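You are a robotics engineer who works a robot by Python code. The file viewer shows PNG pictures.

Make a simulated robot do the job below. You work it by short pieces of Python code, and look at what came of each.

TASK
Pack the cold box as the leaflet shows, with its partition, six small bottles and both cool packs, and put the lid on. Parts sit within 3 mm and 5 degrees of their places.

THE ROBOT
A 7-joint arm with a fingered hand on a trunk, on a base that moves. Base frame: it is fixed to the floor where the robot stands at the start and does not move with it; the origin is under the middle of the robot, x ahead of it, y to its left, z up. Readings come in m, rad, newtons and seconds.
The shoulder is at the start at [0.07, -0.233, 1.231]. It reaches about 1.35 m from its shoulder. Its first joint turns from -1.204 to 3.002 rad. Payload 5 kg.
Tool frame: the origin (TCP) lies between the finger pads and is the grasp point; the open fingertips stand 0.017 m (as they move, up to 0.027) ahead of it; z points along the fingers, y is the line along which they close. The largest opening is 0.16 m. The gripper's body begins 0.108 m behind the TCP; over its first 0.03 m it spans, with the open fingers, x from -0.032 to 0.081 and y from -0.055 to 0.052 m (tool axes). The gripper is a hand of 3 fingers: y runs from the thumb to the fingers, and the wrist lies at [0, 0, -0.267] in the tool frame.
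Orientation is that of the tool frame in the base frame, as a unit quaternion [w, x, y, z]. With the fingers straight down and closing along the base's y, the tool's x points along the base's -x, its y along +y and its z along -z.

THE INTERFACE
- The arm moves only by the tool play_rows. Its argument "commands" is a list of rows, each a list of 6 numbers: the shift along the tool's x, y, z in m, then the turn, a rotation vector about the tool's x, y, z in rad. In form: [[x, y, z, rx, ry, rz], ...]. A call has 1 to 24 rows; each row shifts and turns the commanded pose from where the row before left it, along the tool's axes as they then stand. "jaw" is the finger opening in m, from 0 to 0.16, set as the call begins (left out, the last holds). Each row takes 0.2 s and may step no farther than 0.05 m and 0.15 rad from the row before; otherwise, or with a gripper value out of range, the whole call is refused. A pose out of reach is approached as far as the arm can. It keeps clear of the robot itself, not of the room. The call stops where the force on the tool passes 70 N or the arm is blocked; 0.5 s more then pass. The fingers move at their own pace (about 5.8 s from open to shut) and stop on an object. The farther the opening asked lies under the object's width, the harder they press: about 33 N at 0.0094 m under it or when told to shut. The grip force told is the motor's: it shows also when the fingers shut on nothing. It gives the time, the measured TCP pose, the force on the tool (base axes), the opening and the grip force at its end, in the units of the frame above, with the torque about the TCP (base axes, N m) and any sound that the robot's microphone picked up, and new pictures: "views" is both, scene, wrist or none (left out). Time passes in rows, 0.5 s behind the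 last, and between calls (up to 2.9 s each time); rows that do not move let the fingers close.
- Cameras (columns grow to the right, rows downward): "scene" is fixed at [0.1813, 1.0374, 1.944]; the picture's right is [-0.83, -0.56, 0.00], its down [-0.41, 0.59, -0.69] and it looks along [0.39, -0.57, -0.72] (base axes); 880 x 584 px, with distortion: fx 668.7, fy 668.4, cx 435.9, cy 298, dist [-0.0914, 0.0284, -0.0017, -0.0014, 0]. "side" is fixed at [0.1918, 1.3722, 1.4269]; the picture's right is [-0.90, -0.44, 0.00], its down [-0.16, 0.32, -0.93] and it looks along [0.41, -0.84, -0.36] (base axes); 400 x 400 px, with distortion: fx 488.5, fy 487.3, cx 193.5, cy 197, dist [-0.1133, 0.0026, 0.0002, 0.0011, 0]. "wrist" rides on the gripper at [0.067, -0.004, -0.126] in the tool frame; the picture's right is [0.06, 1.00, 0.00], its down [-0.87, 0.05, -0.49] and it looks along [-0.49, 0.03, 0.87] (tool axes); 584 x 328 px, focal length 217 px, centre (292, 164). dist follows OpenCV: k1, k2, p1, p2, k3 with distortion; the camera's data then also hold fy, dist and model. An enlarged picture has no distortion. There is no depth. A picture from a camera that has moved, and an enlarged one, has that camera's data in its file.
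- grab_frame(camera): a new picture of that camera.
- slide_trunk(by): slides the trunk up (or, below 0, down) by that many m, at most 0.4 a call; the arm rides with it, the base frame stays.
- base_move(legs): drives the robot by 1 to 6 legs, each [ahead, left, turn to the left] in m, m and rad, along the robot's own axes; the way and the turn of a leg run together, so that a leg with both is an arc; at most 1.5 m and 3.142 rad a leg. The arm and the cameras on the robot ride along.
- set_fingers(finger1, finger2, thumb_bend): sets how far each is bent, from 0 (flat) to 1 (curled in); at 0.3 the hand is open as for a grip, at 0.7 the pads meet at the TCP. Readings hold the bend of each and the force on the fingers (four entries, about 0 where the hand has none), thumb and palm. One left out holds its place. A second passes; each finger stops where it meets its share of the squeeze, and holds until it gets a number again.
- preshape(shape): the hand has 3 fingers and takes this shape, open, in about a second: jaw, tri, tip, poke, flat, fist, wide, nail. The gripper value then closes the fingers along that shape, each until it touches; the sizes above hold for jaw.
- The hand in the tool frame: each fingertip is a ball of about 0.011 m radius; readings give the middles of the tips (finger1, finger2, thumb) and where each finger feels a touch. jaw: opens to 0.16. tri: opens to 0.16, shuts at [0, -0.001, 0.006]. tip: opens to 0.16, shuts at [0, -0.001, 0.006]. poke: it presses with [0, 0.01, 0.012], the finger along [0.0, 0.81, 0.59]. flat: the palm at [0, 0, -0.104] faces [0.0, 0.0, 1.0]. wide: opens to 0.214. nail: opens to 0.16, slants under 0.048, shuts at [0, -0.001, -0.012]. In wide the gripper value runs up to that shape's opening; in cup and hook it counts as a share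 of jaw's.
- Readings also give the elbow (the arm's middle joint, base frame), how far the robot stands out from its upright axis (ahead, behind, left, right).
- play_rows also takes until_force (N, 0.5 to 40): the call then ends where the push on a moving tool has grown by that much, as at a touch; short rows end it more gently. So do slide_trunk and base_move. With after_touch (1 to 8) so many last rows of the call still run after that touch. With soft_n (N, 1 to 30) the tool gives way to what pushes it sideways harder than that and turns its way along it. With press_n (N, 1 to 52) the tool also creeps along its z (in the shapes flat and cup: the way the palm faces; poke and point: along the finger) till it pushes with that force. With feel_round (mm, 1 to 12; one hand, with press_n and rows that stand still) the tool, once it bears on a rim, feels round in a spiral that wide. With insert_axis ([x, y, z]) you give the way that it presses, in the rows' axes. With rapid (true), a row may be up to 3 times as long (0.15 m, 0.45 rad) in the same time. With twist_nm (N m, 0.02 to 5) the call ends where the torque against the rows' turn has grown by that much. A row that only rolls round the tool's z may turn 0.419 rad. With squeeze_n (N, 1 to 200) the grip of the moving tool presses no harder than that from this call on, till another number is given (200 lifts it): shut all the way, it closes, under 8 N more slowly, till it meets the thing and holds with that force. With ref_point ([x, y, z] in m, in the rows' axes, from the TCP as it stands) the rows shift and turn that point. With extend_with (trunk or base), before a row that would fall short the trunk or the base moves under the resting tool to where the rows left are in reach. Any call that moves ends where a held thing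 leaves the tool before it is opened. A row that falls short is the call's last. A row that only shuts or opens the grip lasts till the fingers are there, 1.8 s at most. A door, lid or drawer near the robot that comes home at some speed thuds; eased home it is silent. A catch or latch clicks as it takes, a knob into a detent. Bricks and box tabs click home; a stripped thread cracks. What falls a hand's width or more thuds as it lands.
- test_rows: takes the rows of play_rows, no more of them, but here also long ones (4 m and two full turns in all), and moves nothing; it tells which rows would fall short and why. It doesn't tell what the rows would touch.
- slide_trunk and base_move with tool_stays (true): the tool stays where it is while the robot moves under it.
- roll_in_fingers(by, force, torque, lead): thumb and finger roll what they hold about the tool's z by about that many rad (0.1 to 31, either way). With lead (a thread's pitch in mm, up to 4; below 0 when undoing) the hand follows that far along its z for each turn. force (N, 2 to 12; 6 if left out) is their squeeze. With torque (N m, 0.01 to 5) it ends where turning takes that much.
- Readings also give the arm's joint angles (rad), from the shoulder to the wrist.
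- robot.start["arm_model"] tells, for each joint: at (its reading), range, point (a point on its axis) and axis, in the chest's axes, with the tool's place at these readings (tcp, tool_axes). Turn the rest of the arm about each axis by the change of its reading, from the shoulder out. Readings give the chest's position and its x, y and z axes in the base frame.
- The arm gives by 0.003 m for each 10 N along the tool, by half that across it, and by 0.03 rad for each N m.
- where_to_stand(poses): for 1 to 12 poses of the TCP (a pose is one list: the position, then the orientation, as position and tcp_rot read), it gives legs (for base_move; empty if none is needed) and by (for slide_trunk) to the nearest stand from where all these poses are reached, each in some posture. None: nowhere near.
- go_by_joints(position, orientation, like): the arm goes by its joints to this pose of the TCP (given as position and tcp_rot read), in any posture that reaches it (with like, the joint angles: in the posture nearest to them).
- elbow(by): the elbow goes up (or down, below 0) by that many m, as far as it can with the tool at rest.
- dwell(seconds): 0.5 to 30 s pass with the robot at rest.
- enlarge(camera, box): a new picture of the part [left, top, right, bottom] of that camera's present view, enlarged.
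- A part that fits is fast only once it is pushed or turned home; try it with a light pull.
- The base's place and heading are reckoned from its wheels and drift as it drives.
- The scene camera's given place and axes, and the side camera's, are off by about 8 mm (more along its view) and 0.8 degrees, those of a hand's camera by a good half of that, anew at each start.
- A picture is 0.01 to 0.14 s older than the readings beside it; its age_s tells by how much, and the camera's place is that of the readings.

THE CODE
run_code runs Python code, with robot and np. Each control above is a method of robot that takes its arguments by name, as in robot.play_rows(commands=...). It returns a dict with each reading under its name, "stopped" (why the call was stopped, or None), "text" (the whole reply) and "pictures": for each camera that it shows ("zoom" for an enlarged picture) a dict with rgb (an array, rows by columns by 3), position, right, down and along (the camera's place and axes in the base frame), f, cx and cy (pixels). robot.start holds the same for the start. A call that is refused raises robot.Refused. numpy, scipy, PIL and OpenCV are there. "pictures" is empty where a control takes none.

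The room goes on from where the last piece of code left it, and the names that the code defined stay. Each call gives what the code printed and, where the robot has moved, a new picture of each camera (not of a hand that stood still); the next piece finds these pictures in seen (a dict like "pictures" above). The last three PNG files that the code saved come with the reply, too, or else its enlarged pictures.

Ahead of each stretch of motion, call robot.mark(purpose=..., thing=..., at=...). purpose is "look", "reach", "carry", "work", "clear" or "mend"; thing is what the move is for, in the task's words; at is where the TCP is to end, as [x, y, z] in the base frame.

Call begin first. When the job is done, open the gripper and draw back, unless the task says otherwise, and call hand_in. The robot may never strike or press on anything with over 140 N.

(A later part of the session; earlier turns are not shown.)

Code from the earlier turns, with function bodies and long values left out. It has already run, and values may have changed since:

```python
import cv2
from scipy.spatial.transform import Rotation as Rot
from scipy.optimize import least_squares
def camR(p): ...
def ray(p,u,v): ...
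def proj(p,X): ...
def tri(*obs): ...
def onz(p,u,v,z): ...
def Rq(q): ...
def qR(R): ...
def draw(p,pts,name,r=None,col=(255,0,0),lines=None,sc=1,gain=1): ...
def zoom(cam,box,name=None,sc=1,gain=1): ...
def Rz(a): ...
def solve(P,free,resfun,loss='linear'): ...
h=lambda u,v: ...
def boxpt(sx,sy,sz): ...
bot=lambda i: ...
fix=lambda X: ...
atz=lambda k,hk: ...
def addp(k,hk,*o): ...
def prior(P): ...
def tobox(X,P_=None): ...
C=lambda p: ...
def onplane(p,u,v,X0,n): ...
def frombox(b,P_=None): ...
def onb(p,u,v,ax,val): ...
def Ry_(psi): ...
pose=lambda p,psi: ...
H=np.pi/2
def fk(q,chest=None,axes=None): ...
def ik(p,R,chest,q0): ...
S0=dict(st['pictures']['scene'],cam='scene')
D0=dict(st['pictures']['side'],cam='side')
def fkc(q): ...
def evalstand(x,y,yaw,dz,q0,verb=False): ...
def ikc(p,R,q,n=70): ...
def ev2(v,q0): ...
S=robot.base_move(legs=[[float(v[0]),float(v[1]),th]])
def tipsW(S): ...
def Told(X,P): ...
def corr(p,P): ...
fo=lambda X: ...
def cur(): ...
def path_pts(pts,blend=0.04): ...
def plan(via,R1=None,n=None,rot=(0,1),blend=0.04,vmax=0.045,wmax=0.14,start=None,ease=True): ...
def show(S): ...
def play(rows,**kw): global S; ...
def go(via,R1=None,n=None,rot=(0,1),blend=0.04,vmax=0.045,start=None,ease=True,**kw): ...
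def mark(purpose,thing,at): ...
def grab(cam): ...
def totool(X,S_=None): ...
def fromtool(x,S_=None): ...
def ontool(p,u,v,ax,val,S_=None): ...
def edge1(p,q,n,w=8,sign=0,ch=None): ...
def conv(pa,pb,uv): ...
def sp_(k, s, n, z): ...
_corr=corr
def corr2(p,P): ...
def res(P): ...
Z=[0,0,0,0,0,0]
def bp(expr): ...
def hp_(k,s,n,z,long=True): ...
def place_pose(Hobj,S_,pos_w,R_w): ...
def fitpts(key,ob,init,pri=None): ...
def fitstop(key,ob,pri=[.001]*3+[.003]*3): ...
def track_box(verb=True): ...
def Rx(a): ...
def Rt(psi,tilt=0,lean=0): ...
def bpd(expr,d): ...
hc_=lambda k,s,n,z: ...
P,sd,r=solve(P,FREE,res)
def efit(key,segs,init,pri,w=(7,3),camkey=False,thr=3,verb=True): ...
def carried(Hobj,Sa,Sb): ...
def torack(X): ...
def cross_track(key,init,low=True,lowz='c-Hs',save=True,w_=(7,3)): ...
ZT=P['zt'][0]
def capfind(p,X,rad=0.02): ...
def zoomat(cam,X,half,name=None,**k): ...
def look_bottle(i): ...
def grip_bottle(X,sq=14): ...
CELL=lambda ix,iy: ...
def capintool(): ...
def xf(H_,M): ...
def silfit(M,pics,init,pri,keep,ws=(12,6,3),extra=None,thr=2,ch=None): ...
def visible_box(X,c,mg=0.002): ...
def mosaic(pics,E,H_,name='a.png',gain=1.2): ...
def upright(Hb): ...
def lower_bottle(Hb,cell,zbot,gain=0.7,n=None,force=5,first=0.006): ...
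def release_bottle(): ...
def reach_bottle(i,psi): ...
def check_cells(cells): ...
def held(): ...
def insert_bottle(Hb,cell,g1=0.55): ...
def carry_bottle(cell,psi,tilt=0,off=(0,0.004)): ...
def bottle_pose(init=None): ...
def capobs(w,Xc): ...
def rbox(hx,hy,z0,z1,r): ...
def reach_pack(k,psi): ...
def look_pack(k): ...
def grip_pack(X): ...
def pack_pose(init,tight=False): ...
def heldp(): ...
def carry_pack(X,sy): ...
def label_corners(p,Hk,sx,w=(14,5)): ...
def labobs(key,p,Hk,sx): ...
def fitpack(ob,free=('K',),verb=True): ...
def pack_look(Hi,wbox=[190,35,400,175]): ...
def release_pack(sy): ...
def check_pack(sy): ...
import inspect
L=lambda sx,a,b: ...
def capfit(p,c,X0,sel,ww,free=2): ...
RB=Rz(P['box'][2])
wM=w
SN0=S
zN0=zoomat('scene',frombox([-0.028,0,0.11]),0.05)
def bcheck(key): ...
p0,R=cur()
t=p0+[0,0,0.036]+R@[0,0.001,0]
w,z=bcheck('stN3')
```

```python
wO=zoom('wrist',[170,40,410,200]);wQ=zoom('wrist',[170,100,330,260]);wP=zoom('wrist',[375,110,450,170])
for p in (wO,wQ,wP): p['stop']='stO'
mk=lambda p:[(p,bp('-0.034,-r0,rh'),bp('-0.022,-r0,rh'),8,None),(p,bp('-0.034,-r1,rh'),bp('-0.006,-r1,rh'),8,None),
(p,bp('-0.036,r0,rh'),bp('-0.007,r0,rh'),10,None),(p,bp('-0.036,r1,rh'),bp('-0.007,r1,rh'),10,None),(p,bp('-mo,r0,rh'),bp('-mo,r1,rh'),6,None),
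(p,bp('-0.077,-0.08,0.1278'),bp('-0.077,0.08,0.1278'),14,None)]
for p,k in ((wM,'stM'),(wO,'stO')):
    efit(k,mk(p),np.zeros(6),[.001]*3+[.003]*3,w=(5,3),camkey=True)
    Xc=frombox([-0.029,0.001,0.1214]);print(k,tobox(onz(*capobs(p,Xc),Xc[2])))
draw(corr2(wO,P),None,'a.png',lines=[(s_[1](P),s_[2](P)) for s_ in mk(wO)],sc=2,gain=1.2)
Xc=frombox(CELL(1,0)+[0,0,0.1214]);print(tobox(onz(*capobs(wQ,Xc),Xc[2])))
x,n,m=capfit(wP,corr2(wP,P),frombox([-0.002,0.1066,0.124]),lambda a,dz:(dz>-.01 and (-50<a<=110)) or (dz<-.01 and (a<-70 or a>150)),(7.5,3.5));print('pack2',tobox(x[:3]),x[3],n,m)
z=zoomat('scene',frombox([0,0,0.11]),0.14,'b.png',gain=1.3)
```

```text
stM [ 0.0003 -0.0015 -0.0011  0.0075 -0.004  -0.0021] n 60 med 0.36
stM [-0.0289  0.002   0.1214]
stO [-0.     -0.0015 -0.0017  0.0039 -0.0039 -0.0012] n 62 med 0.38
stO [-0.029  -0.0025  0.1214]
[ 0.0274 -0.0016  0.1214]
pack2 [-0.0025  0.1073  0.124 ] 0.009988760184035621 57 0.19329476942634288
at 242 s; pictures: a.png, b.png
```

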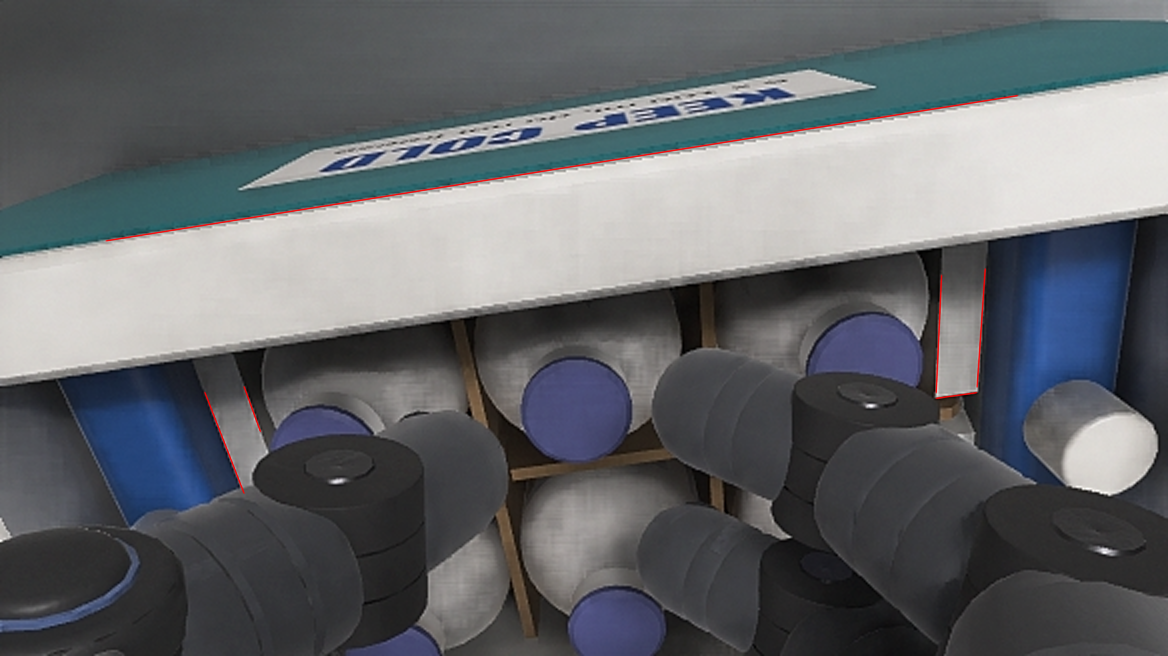

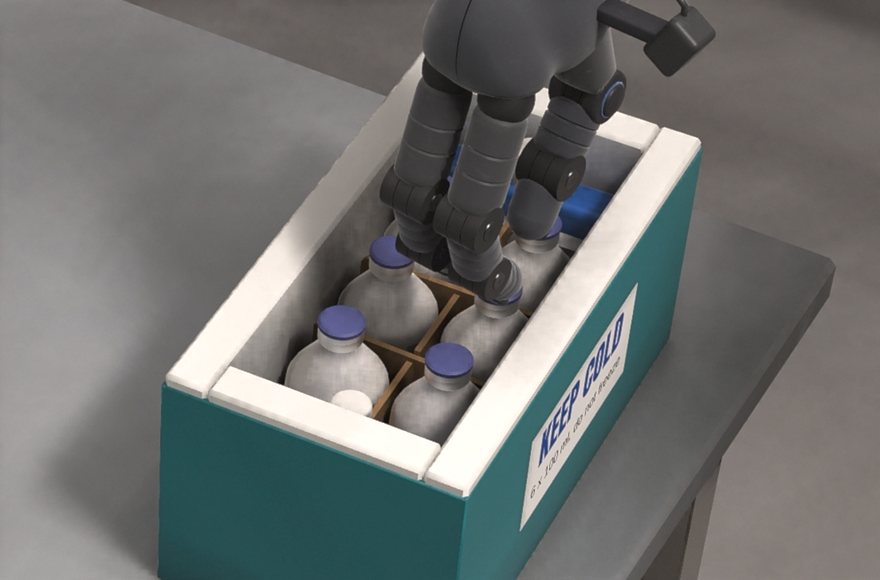

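```python
def tiles(cam,box,tw,th,ov=8):
    T=[]
    nx=int(np.ceil((box[2]-box[0]-ov)/(tw-ov)));ny=int(np.ceil((box[3]-box[1]-ov)/(th-ov)))
    for u in np.linspace(box[0],box[2]-tw,nx):
        for v in np.linspace(box[1],box[3]-th,ny):
            u=int(u);v=int(v);T.append(zoom(cam,[u,v,u+tw,v+th]))
    return T
def stitch(T,box,base):
    k=T[0]['f']/base['f'];Wd,Hd=int((box[2]-box[0])*k),int((box[3]-box[1])*k)
    out=dict(T[0]);out.pop('_g',None);out['cx']=(base['cx']-box[0])*k;out['cy']=(base['cy']-box[1])*k
    acc=np.zeros((Hd,Wd,3));wt=np.zeros((Hd,Wd))
    for t in T:
        s=out['f']/t['f'];A=np.array([[s,0,out['cx']-s*t['cx']],[0,s,out['cy']-s*t['cy']]])
        hh,ww=t['rgb'].shape[:2];m=np.minimum.outer(np.minimum(np.arange(hh),np.arange(hh)[::-1]),np.minimum(np.arange(ww),np.arange(ww)[::-1])).astype(float)
        m=cv2.warpAffine(m,A,(Wd,Hd));acc+=cv2.warpAffine(t['rgb'].astype(float),A,(Wd,Hd),flags=cv2.INTER_CUBIC,borderMode=cv2.BORDER_REPLICATE)*m[...,None];wt+=m
    out['rgb']=np.clip(acc/np.maximum(wt,1e-6)[...,None],0,255).astype(np.uint8);return out
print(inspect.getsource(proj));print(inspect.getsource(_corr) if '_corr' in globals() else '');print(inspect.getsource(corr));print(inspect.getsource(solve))
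bx=[80,35,510,260];T=tiles('wrist',bx,146,82);base=grab('wrist');print(len(T),[(round(t['f'],1),round(t['cx'],2),round(t['cy'],2)) for t in T[:4]],base['cx'],base['cy'],np.ptp([t['position'] for t in T],axis=0))
WO=stitch(T,bx,base);draw(WO,None,'a.png',gain=1.1)
bx=[435,190,565,335];T=tiles('scene',bx,130,86);SCO=stitch(T,bx,S0);draw(SCO,None,'b.png',gain=1.2)
```

```text
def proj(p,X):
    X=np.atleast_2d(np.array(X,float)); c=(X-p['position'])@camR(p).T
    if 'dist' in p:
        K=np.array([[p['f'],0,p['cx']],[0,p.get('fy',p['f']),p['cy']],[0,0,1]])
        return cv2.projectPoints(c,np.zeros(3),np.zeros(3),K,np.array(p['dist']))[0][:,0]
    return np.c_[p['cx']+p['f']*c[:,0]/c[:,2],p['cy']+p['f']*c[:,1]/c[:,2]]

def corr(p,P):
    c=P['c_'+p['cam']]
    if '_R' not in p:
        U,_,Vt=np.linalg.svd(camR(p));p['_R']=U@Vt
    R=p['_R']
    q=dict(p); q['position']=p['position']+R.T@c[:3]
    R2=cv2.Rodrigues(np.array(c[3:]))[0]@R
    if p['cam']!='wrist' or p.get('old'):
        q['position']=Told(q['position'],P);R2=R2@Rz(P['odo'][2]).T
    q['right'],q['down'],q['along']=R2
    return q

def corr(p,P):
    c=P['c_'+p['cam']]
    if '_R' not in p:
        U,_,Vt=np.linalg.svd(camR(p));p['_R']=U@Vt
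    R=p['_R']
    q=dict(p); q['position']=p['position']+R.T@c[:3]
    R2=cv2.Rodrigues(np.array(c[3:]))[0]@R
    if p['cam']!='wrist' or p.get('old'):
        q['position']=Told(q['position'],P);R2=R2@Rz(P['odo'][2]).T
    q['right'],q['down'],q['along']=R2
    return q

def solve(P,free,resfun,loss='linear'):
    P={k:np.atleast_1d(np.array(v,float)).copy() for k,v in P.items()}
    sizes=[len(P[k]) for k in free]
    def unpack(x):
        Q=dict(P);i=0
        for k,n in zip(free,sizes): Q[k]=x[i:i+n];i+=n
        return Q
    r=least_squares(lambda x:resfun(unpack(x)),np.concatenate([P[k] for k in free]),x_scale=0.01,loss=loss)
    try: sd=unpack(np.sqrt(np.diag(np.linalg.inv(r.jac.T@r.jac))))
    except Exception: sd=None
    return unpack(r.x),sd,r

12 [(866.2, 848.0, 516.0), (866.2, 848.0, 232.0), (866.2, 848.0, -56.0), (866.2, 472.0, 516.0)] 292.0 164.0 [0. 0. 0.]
at 242 s; pictures: a.png, b.png
```

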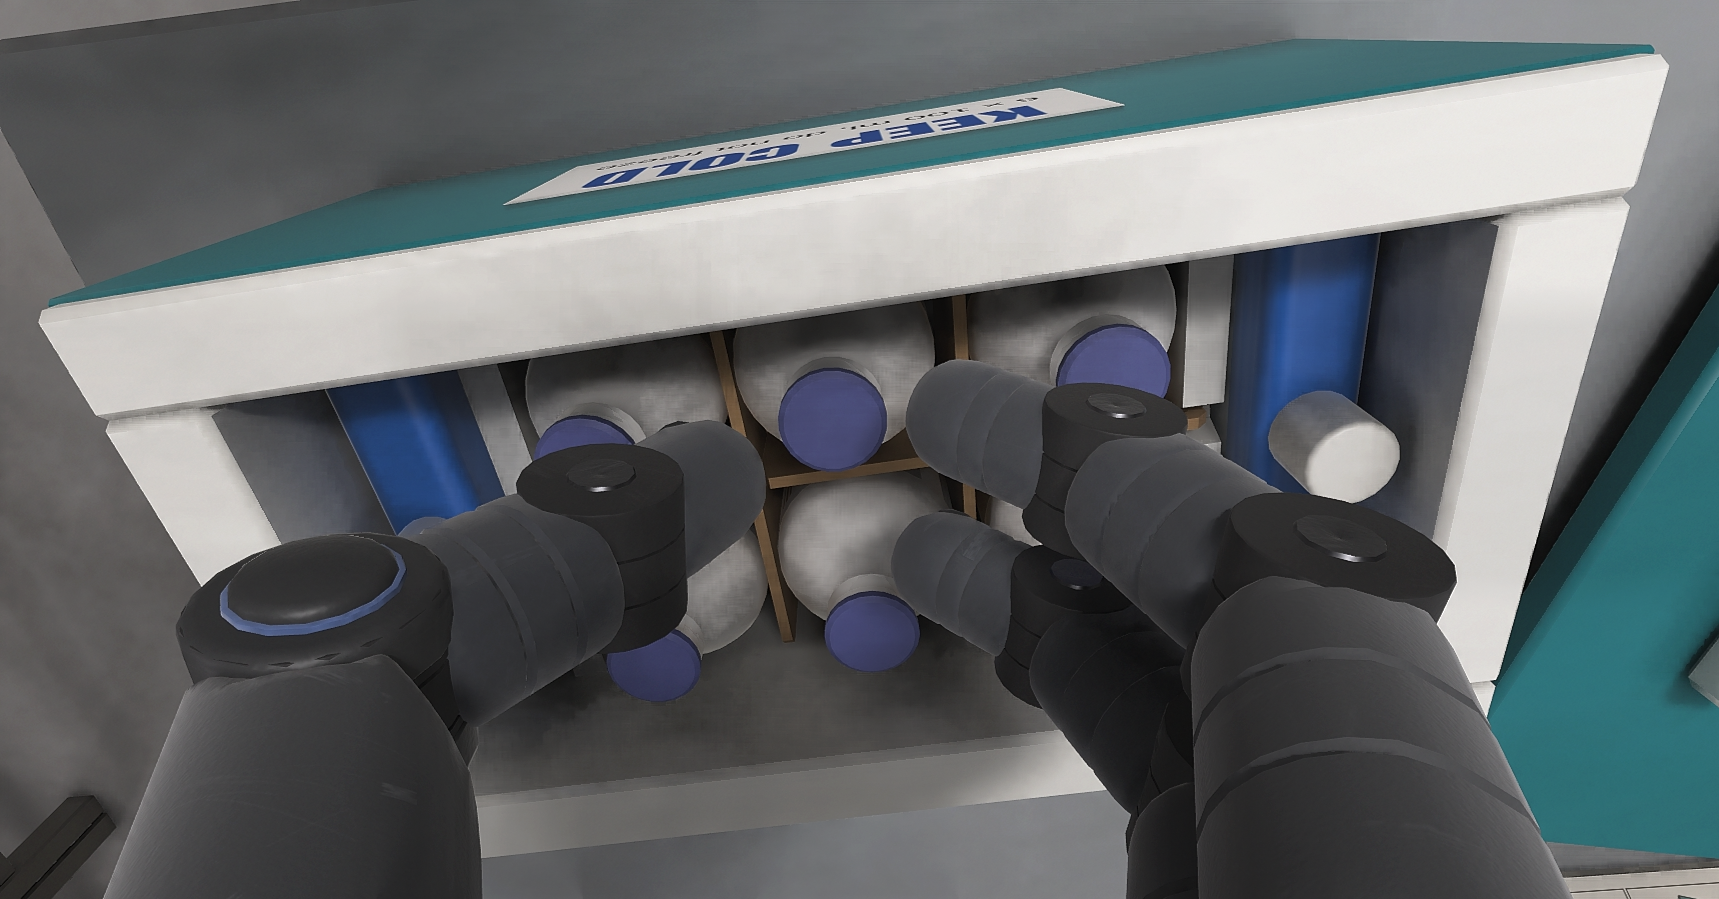

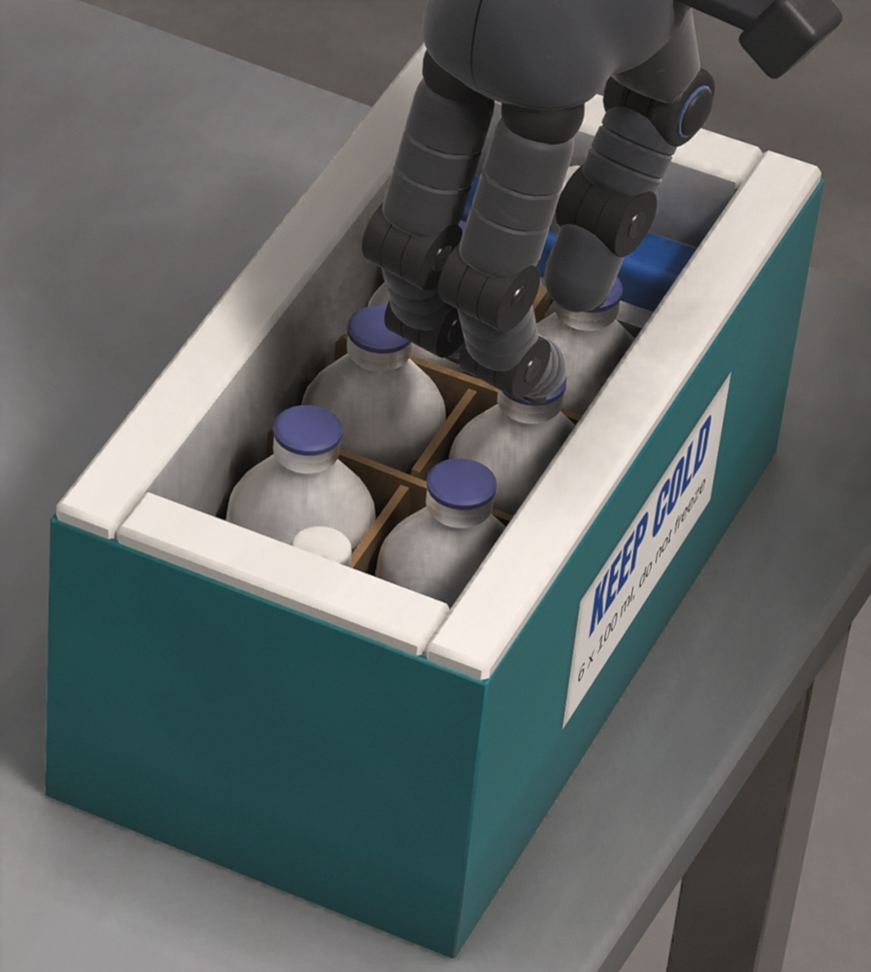

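```python
def epts(p,a,b,n=20,w=4,ch=None):
    a=np.array(a,float);b=np.array(b,float);t=(b-a)/np.linalg.norm(b-a);nn=np.array([-t[1],t[0]]);E=[]
    for u in np.linspace(0,1,n):
        e,m=edge1(p,a+(b-a)*u,nn,w,0,ch)
        if e is not None:E.append(e)
    E=np.array(E);s=(E-a)@t;d=(E-a)@nn
    r=least_squares(lambda x:(x[0]+x[1]*s-d)/0.4,[np.median(d),0],loss='cauchy')
    return np.array([a+t*ss+nn*(r.x[0]+r.x[1]*ss) for ss in (0,s[-1])]),np.median(abs(r.fun))*0.4
DN=dict(Yo=.1408,xi=.0552,xo=.0755,r0=.0827,r1=.0925,rh=.0892,mo=.0055,tx=.077,ty=.142,zr=.1342,wx=.0542,wy=.1193)
DS=dict(Yo=.002,xi=.002,xo=.002,r0=.001,r1=.001,rh=.001,mo=.0005,tx=.001,ty=.001,zr=.0002,wx=.001,wy=.001)
def dexpr(e):
    c=compile(e,'','eval');return lambda Q:frombox(eval(c,{},dict(zip(DN,Q['dn']))),Q)
LN=[]
def addl(p,a,b,ea,eb,w=4):
    q,m=epts(p,a,b,w=w);LN.append((p,q,dexpr(ea),dexpr(eb),ea));print(ea,q.round(1).tolist(),round(m,2))
WO['stop']='stO2'
addl(WO,(44,328),(198,582),'0,-Yo,zr','.05,-Yo,zr');addl(WO,(1666,72),(1502,672),'0,Yo,zr','.05,Yo,zr')
addl(WO,(225,406),(1490,216),'-xi,0,zr','-xi,.05,zr');addl(WO,(486,857),(1095,791),'xo,0,zr','xo,.05,zr')
addl(WO,(500,368),(531,458),'0,-r0,rh','.05,-r0,rh');addl(WO,(461,374),(503,492),'0,-r1,rh','.05,-r1,rh')
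addl(WO,(1189,265),(1183,400),'0,r0,rh','.05,r0,rh');addl(WO,(1232,260),(1223,398),'0,r1,rh','.05,r1,rh')
addl(WO,(1187,406),(1219,402),'-mo,0,rh','-mo,.05,rh')
addl(WO,(58,296),(365,192),'-tx,-ty,0','-tx,-ty,.1');addl(WO,(1300,39),(1645,44),'-tx,ty,0','-tx,ty,.1')
def lres(Q):
    cs={};r=[]
    for p,q,fa,fb,_ in LN:
        c=cs.get(id(p)) or cs.setdefault(id(p),corr2(p,Q));a,b=proj(c,[fa(Q),fb(Q)]);t=(b-a)/np.linalg.norm(b-a);r+=list((q-a)@[-t[1],t[0]]/0.5)
    return np.array(r)
P['dn']=np.array(list(DN.values()));P['stO2']=P['stO'].copy()
Q,sd,r=solve(P,['dn','stO2'],lambda Q:np.r_[lres(Q),(Q['dn']-list(DN.values()))/list(DS.values()),Q['stO2']/([.002]*3+[.006]*3)])
P['dn'],P['stO2']=Q['dn'],Q['stO2'];print(dict(zip(DN,Q['dn'].round(4).tolist())),Q['stO2'],sd['stO2'],(lres(Q)/2).round(1))
cw=corr2(WO,P);print('cam',tobox(cw['position']))
for c in [(-1,0),(1,0)]:
    Xc=frombox(CELL(*c)+[0,0,0.1214]);print(c,tobox(onz(*capobs(WO,Xc),Xc[2])))
for zz in (.123,.124,.125):
    x,n,m=capfit(WO,cw,frombox([-0.002,0.1066,zz]),lambda a,dz:(dz>-.01 and (-50<a<=110)) or (dz<-.01 and (a<-70 or a>150)),(7.5,3.5));print('pack2',tobox(x[:3]),x[3],n,m)
for nm,a,b,zz in [('wall in +',(1496,235),(1437,520),.1325),('wall in -',(217,424),(278,535),.1325),('pack2 out',(1379,238),(1358,396),.1035),('pack1 out',(330,395),(394,526),.1035),('c1 a',(712,340),(730,415),.0895),('c1 b',(724,340),(741,415),.0895),('c1 a',(758,530),(781,632),.0895),('c1 b',(768,530),(791,632),.0895),('c2 a',(952,302),(955,356),.0895),('c2 b',(965,302),(968,356),.0895)]:
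    q,m=epts(WO,a,b,w=3.5);print(nm,[tobox(onz(cw,*e,ZT+zz)).round(4).tolist() for e in q],round(m,2))
```

```text
0,-Yo,zr [[42.2, 329.1], [198.1, 582.0]] 0.1
0,Yo,zr [[1666.9, 72.2], [1499.2, 671.2]] 0.06
-xi,0,zr [[224.6, 403.2], [1489.9, 215.5]] 0.1
xo,0,zr [[486.0, 857.2], [1094.9, 790.5]] 0.14
0,-r0,rh [[498.1, 368.6], [530.5, 458.2]] 0.06
0,-r1,rh [[458.2, 375.0], [503.6, 491.8]] 0.06
0,r0,rh [[1188.6, 265.0], [1182.6, 400.0]] 0.07
0,r1,rh [[1233.2, 260.1], [1223.6, 398.0]] 0.15
-mo,0,rh [[1187.1, 406.8], [1219.0, 402.3]] 0.07
-tx,-ty,0 [[57.9, 295.8], [364.9, 191.7]] 0.03
-tx,ty,0 [[1300.0, 38.2], [1645.0, 44.0]] 0.14
{'Yo': 0.1415, 'xi': 0.0545, 'xo': 0.0757, 'r0': 0.0822, 'r1': 0.0923, 'rh': 0.0896, 'mo': 0.0054, 'tx': 0.0773, 'ty': 0.142, 'zr': 0.1342, 'wx': 0.0542, 'wy': 0.1193} [ 0.0014 -0.0006 -0.0007  0.0017  0.0016  0.0017] [0.0003 0.0005 0.001  0.0007 0.0011 0.0005] [-0.2 -0.1 -0.1 -0.2  0.  -0.   0.2 -0.2  0.   0.1  0.2  0.   0.   0.1  0.1  0.2  0.1 -0.  -0.1  0.2 -0.   0.1]
cam [-0.0987  0.0106  0.2903]
(-1, 0) [-0.0282 -0.0021  0.1214]
(1, 0) [ 0.0278 -0.0013  0.1214]
pack2 [-0.0018  0.1073  0.123 ] 0.009975505963470929 59 0.19103763803560936
pack2 [-0.0023  0.1068  0.124 ] 0.009887833361607493 59 0.21965580773580057
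pack2 [-0.0029  0.1062  0.125 ] 0.009807266585770346 59 0.1321580061417711
wall in + [[-0.0504, 0.1208, 0.1325], [0.0084, 0.1208, 0.1325]] 0.09
wall in - [[-0.05, -0.121, 0.1325], [-0.0244, -0.121, 0.1325]] 0.03
pack2 out [[-0.0445, 0.1169, 0.1035], [-0.0087, 0.1172, 0.1035]] 0.08
pack1 out [[-0.0439, -0.1166, 0.1035], [-0.009, -0.1155, 0.1035]] 0.49
c1 a [[-0.0396, -0.0299, 0.0895], [-0.0201, -0.0298, 0.0895]] 0.13
c1 b [[-0.0392, -0.0267, 0.0895], [-0.0198, -0.0267, 0.0895]] 0.25
c1 a [[0.0135, -0.0296, 0.0895], [0.0477, -0.0295, 0.0895]] 0.08
c1 b [[0.0138, -0.0266, 0.0895], [0.0481, -0.0264, 0.0895]] 0.08
c2 a [[-0.0403, 0.0278, 0.0895], [-0.0271, 0.0274, 0.0895]] 0.0
c2 b [[-0.0398, 0.0309, 0.0895], [-0.0266, 0.0305, 0.0895]] 0.25
at 242 s; pictures: none, as the robot has not moved
```

```python
Lc=np.r_[np.mean([P[k] for k in ('l1','l2','l3','l4')],0),ZT+0.0235]
zl=zoomat('scene',Lc,0.16,'b.png',gain=1.3)
bx=[95,215,225,285];T=tiles('side',bx,66,66);SDL=stitch(T,bx,D0);draw(SDL,None,'c.png',sc=2,gain=1.3)
wl=zoom('wrist',[430,60,584,260],'a.png',sc=2,gain=1.3);wl['stop']='stO2'
```

```text
at 242 s; pictures: b.png, c.png, a.png
```

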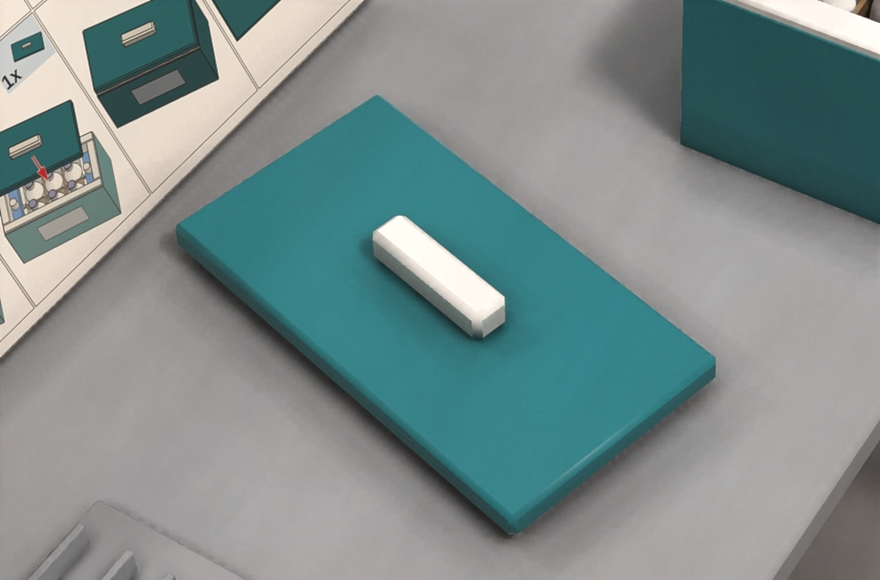

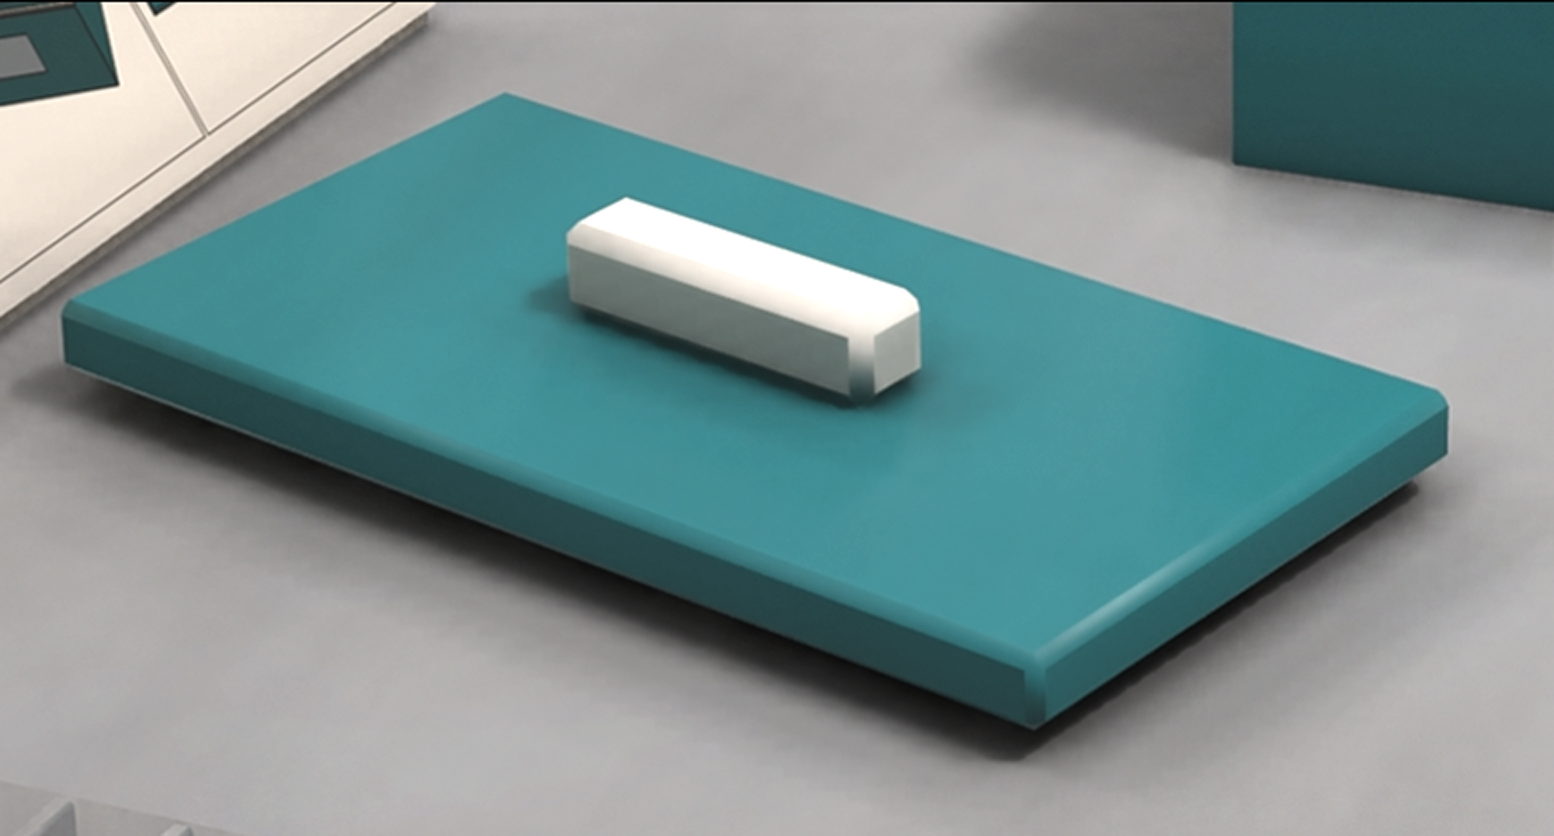

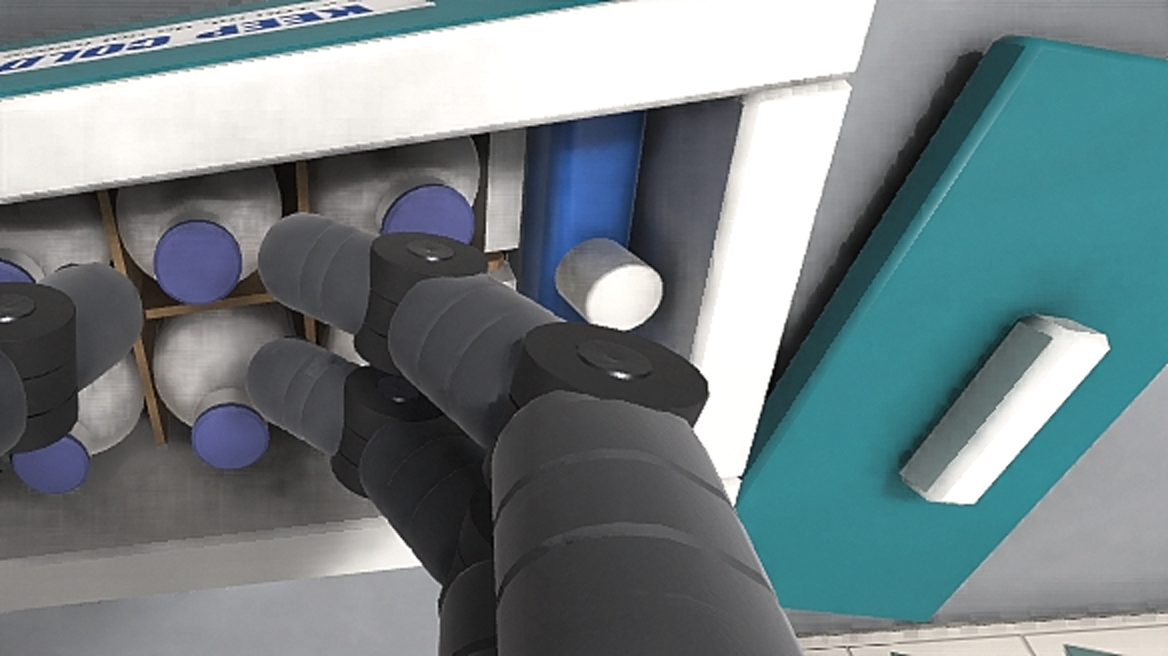

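```python
zoom('scene',[250,235,365,345],'a.png',gain=1.2)
zh=zoomat('scene',Lc+[0,0,0.01],0.05,'b.png',gain=1.1);sh=zoomat('side',Lc+[0,0,0.01],0.055,'c.png',sc=2,gain=1.1)
```

```text
at 242 s; pictures: a.png, b.png, c.png
```

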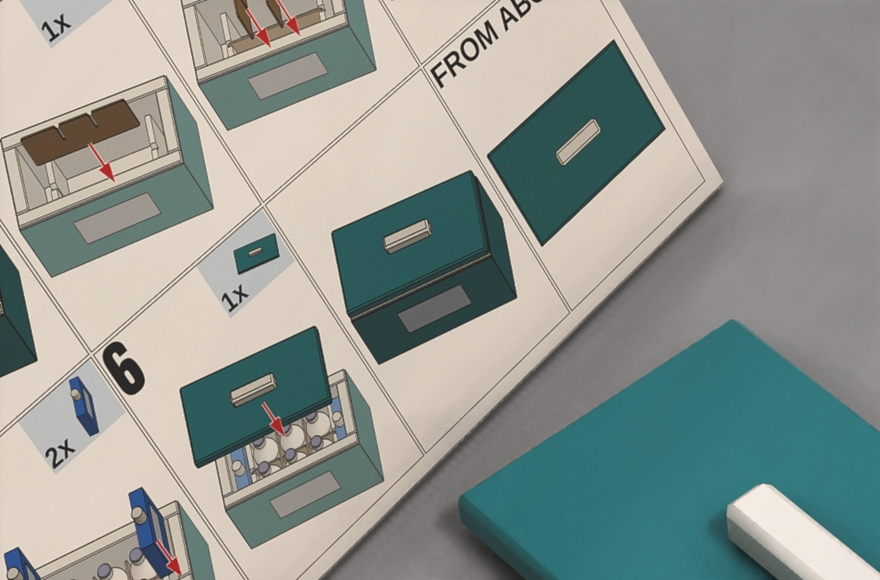

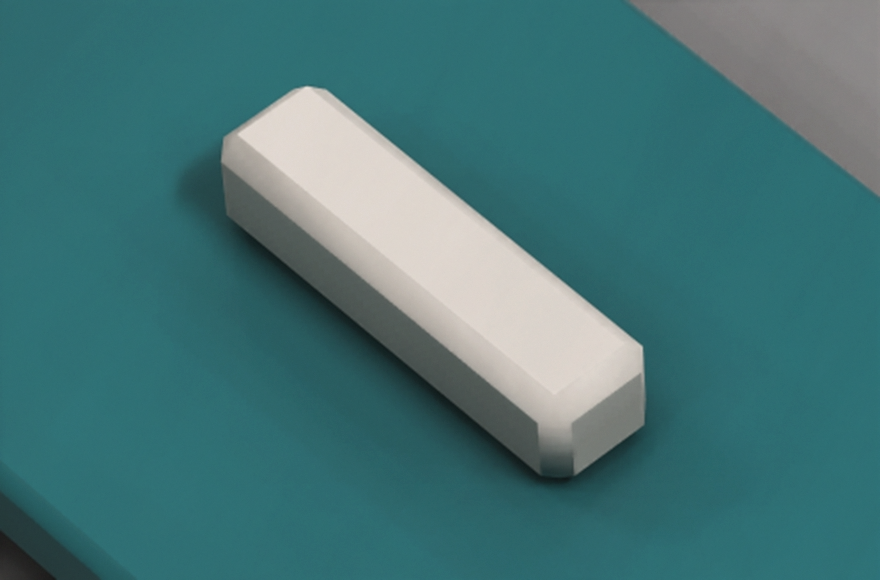

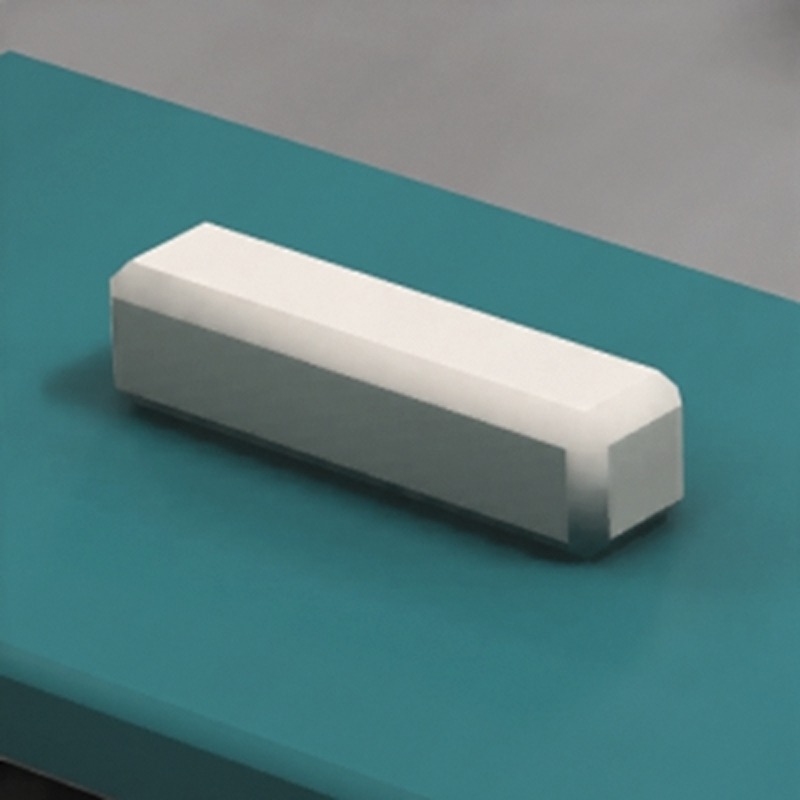

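```python
P['LD']=np.r_[Lc,0,0,-0.205];P['ld']=np.array([.04,.011,.02,.003,.1415,.0765,.016,.002])
def lp(e,key='LD'):
    c=compile(e,'','eval');return lambda Q:xf(Q[key],eval(c,{},dict(zip(['hl','hw','hh','c','A','B','T','k'],Q['ld']))))
ob=[]
for e,a,b in [('hl-c,hw,hh-c',(222,162),(113,298)),('hl-c,hw,c',(227,215),(116,387)),('-hl+c,hw,hh-c',(537,422),(567,448)),('-hl+c,hw,c',(540,475),(569,541)),('-hl,hw-c,hh-c',(573,422),(608,445)),('-hl,hw-c,c',(575,475),(610,539)),('-hl,-hw+c,hh-c',(642,372),(683,403)),('-hl,-hw+c,c',(644,425),(684,496)),('hl-c,hw-c,hh',(238,135),(134,260)),('hl-c,-hw+c,hh',(308,86),(207,222))]:
    ob+=[(zh,lp(e),*a),(sh,lp(e),*h(*b))]
for e,b in [('-A+k,B,-k',(1025,671)),('-A+k,B,-T+k',(1026,722)),('-A,B-k,-k',(1046,670)),('-A,B-k,-T+k',(1046,721)),('-A,-B+k,-k',(1448,405)),('-A,-B+k,-T+k',(1448,453)),('A-k,B,-k',(62,316)),('A-k,B,-T+k',(64,362)),('A-k,-B+k,0',(506,93))]: ob.append((SDL,lp(e),*h(*b)))
for e,a in [('A-k,-B+k,0',(378,96)),('-A,-B+k,-T+k',(715,376)),('A-k,B,-T+k',(178,244)),('-A+k,B-k,-T',(514,534))]: ob.append((zl,lp(e),*a))
for e,b in [('A-k,B-k,0',(929,621)),('hl-c,hw-c,hh',(972,504)),('hl-c,-hw,c',(901,474))]: ob.append((wl,lp(e),*h(*b)))
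cs={id(o[0]):corr2(o[0],P) for o in ob}
Q,sd,r=solve(P,['LD','ld'],lambda Q:np.r_[np.concatenate([proj(cs[id(p)],f(Q))[0]-[u,v] for p,f,u,v in ob]),Q['LD'][3:5]/0.001],loss='soft_l1')
P['LD'],P['ld']=Q['LD'],Q['ld'];print(Q['LD'],Q['LD'][2]-ZT,Q['ld'],r.fun.round(1))
yl=P['LD'][5];g=np.r_[P['LD'][:2],P['LD'][2]+0.02]
def longrows(L):
    p0,R0_=cur();out=[]
    for p1,R1 in L: out.append(np.r_[R0_.T@(p1-p0),Rot.from_matrix(R0_.T@R1).as_rotvec()].tolist());p0,R0_=p1,R1
    return out
for ps in (P['box'][2]-H,P['box'][2]+H):
    print(ps,robot.test_rows(commands=longrows([(g+[0,0,0.14],Rt(yl)),(g,Rt(yl)),(g+[0,0,0.16],Rt(yl)),(frombox([0,0,0.2]),Rt(ps)),(frombox([0,0,0.17]),Rt(ps))]))['text'][:300])
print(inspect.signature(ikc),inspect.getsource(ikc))
```

```text
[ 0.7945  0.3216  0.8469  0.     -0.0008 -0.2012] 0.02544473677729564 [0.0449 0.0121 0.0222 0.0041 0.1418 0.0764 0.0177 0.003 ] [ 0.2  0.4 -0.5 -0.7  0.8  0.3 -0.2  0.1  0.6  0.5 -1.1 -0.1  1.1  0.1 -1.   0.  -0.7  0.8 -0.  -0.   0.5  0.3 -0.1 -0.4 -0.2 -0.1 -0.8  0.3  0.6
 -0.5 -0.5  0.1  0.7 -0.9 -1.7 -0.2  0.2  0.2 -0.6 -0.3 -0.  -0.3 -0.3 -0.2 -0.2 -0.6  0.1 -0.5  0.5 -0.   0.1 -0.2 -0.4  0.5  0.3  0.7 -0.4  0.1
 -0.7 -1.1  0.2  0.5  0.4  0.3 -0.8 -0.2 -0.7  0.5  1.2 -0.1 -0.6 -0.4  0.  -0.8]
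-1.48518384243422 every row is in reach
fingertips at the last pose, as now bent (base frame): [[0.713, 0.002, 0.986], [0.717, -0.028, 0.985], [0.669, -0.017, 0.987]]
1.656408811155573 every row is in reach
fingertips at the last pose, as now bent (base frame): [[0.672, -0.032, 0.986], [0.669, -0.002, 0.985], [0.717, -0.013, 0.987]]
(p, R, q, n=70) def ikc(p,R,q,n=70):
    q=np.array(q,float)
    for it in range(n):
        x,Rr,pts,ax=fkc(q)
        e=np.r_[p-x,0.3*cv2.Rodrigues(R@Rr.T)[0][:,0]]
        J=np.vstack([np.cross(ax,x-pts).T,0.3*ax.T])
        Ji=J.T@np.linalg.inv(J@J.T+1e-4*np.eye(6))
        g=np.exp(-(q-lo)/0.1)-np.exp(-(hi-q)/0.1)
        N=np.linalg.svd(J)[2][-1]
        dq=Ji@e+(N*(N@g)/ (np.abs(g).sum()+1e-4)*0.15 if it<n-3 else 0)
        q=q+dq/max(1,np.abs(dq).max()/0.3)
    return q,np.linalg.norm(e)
at 242 s; pictures: scene, wrist, side
```

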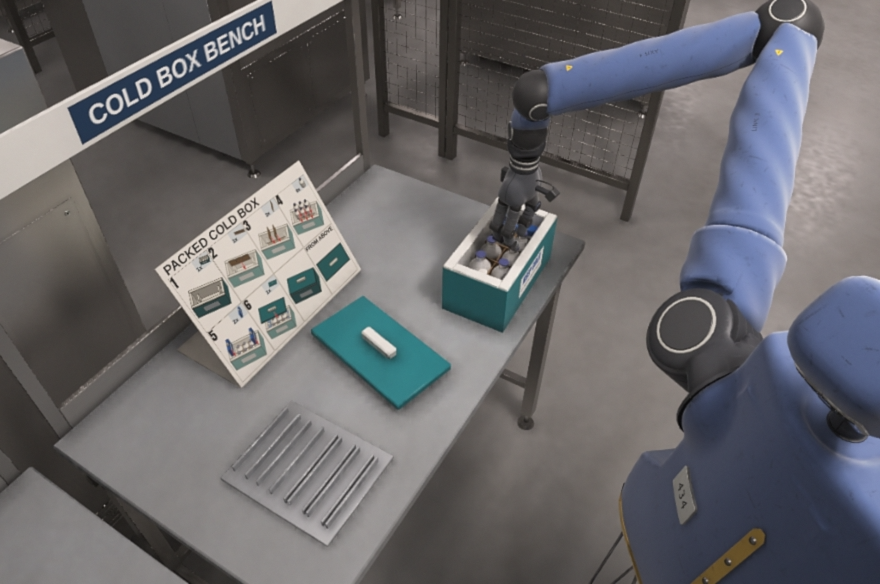

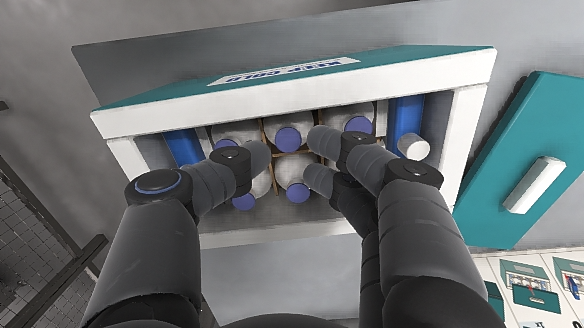

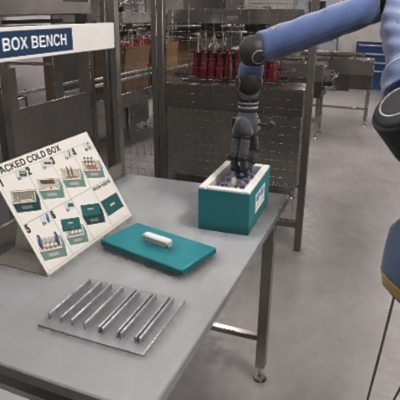

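```python
RB=Rz(P['box'][2]);LD0=P['LD'].copy()
gL=np.r_[LD0[:2],LD0[2]+0.0205];p0,_=cur()
mark('reach','lid',gL)
go([np.r_[p0[:2],1.005],np.r_[gL[:2],1.0],gL+[0,0,0.012]],Rt(yl),blend=[0.025,0.1],vmax=0.042,jaw=0.046)
print('lid in tool',totool(LD0[:3]))
def lidlines(Hl):
    hl,hw,hh,c,A,B,T,k=P['ld'];L=[]
    for a,b,z in [(A-k,B-k,0),(hl-c,hw-c,hh)]:
        q=[xf(Hl,[sx*a,sy*b,z]) for sx,sy in [(1,1),(1,-1),(-1,-1),(-1,1)]];L+=[(q[i],q[(i+1)%4]) for i in range(4)]
    return L
w=zoom('wrist',[190,90,400,210]);draw(C(w),None,'a.png',lines=lidlines(LD0),sc=2)
s=zoomat('side',gL,0.07,'c.png',sc=2,gain=1.2)
```

```text
t 246.7 pos [0.7959, 0.3194, 0.8794] psi -0.1963 z [-0.0018  0.0022 -1.    ] F [-0.2, -0.7, 0.3] T [0.02, 0.03, -0.03] w 0.0452 gf 0.0 stop None
   tips [[0.0145, 0.033, 0.0059], [-0.0154, 0.0331, 0.0068], [-0.0005, -0.0344, 0.0048]] ff [0.1, 0.0, 0.1, 0.0, 0.1, 0.0] q [-0.248, 1.944, -0.047, 2.077, -1.129, 0.168, 1.494]
   > joints allow a turn about the tool's z of: [1.571, -4.712]
lid in tool [0.0018 0.0019 0.0325]
at 247 s; pictures: scene, wrist, side, a.png, c.png
```

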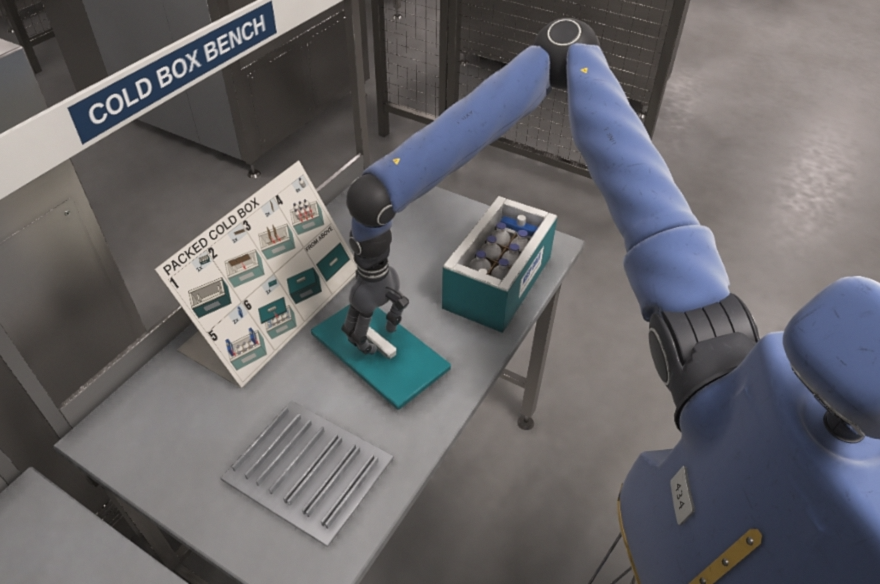

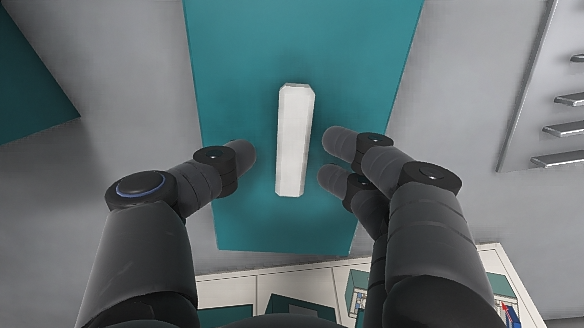

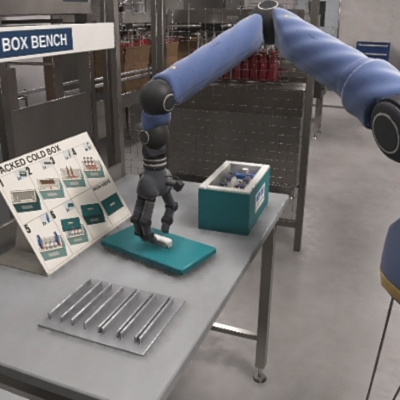

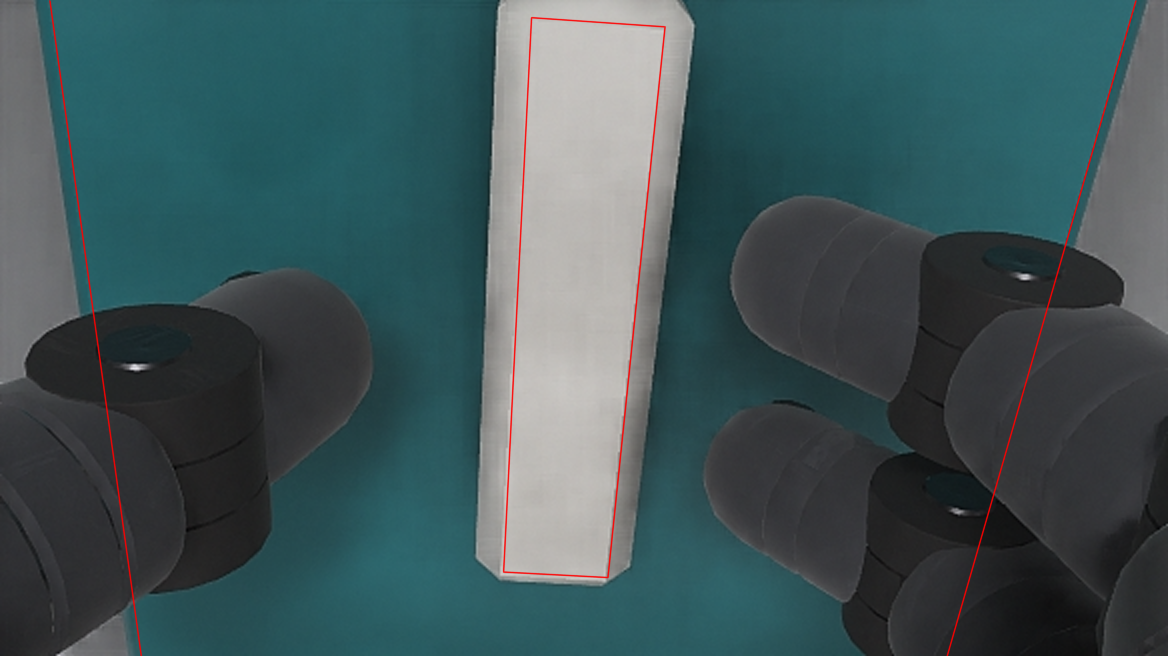

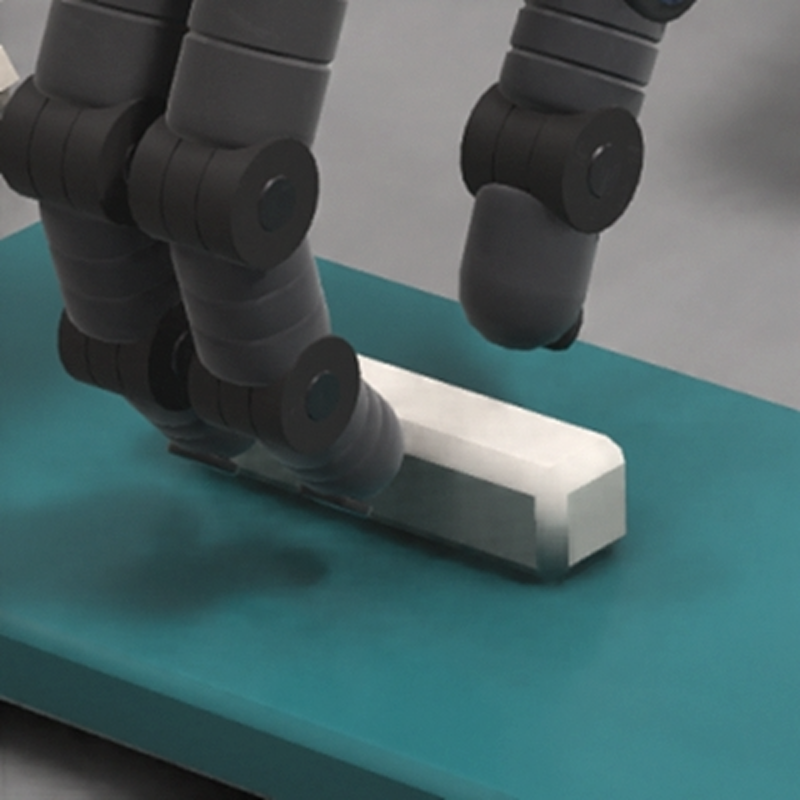

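```python
p0,R=cur();t=gL.copy();t[:2]=p0[:2]+0.8*(gL[:2]-p0[:2]);t[2]+=0.0003
go([t],None,n=3,jaw=0.034,until_force=5)
print('lid in tool',totool(LD0[:3]))
if 0.0185<totool(LD0[:3])[2]<0.0225: play([Z]*3,jaw=0.0,squeeze_n=25)
check_cells([(ix,iy) for ix in (-1,1) for iy in (-1,0,1)])
w=zoom('wrist',[190,90,400,210]);draw(C(w),None,'a.png',lines=lidlines(LD0),sc=2)
s=zoomat('side',gL,0.07,'c.png',sc=2,gain=1.2)
```

```text
t 248.3 pos [0.793, 0.3235, 0.868] psi -0.1964 z [-0.002   0.0002 -1.    ] F [0.4, -0.4, 0.3] T [-0.01, -0.01, -0.03] w 0.0335 gf 0.2 stop None
   tips [[0.015, 0.0273, 0.0062], [-0.015, 0.0279, 0.0052], [-0.0001, -0.0298, 0.0053]] ff [0.0, 0.1, 0.1, 0.0, 0.0, 0.0] q [-0.284, 1.939, -0.03, 2.08, -1.115, 0.15, 1.504]
   > joints allow a turn about the tool's z of: [1.571, -4.712]
lid in tool [-0.0018 -0.0015  0.0211]
t 249.7 pos [0.7929, 0.3235, 0.8678] psi -0.1963 z [-0.0018  0.0022 -1.    ] F [0.5, -0.1, -0.3] T [0.05, -0.01, 0.0] w 0.0201 gf 25.0 stop None
   tips [[0.0146, 0.0205, 0.0062], [-0.0152, 0.0198, 0.0059], [0.0004, -0.0203, 0.0038]] ff [11.4, 11.3, 0.0, 0.1, 22.7, 0.0] q [-0.284, 1.939, -0.03, 2.08, -1.115, 0.148, 1.504]
   > mean force: [0.26, -0.05, 0.09]
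   > touch: [[0.0149, 0.013, 0.006], [-0.0146, 0.012, 0.0061], [-0.0003, -0.0106, 0.0039]]
   > joints allow a turn about the tool's z of: [1.571, -4.712]
(-1, -1) scene@z None tri None
(-1, 0) scene@z (array([-0.0003, -0.0031,  0.1214]), 2286) tri None
(-1, 1) scene@z (array([-0.0007, -0.0014,  0.1214]), 2433) tri (array([-0.001 , -0.0007,  0.1221]), 620)
(1, -1) scene@z None tri None
(1, 0) scene@z (array([-0.0003, -0.0024,  0.1214]), 2174) tri (array([-0.0011, -0.0013,  0.1224]), 505)
(1, 1) scene@z (array([-0.001 , -0.0005,  0.1214]), 2390) tri (array([-0.0016,  0.0003,  0.1221]), 613)
at 250 s; pictures: scene, wrist, side, b.png, a.png, c.png
```

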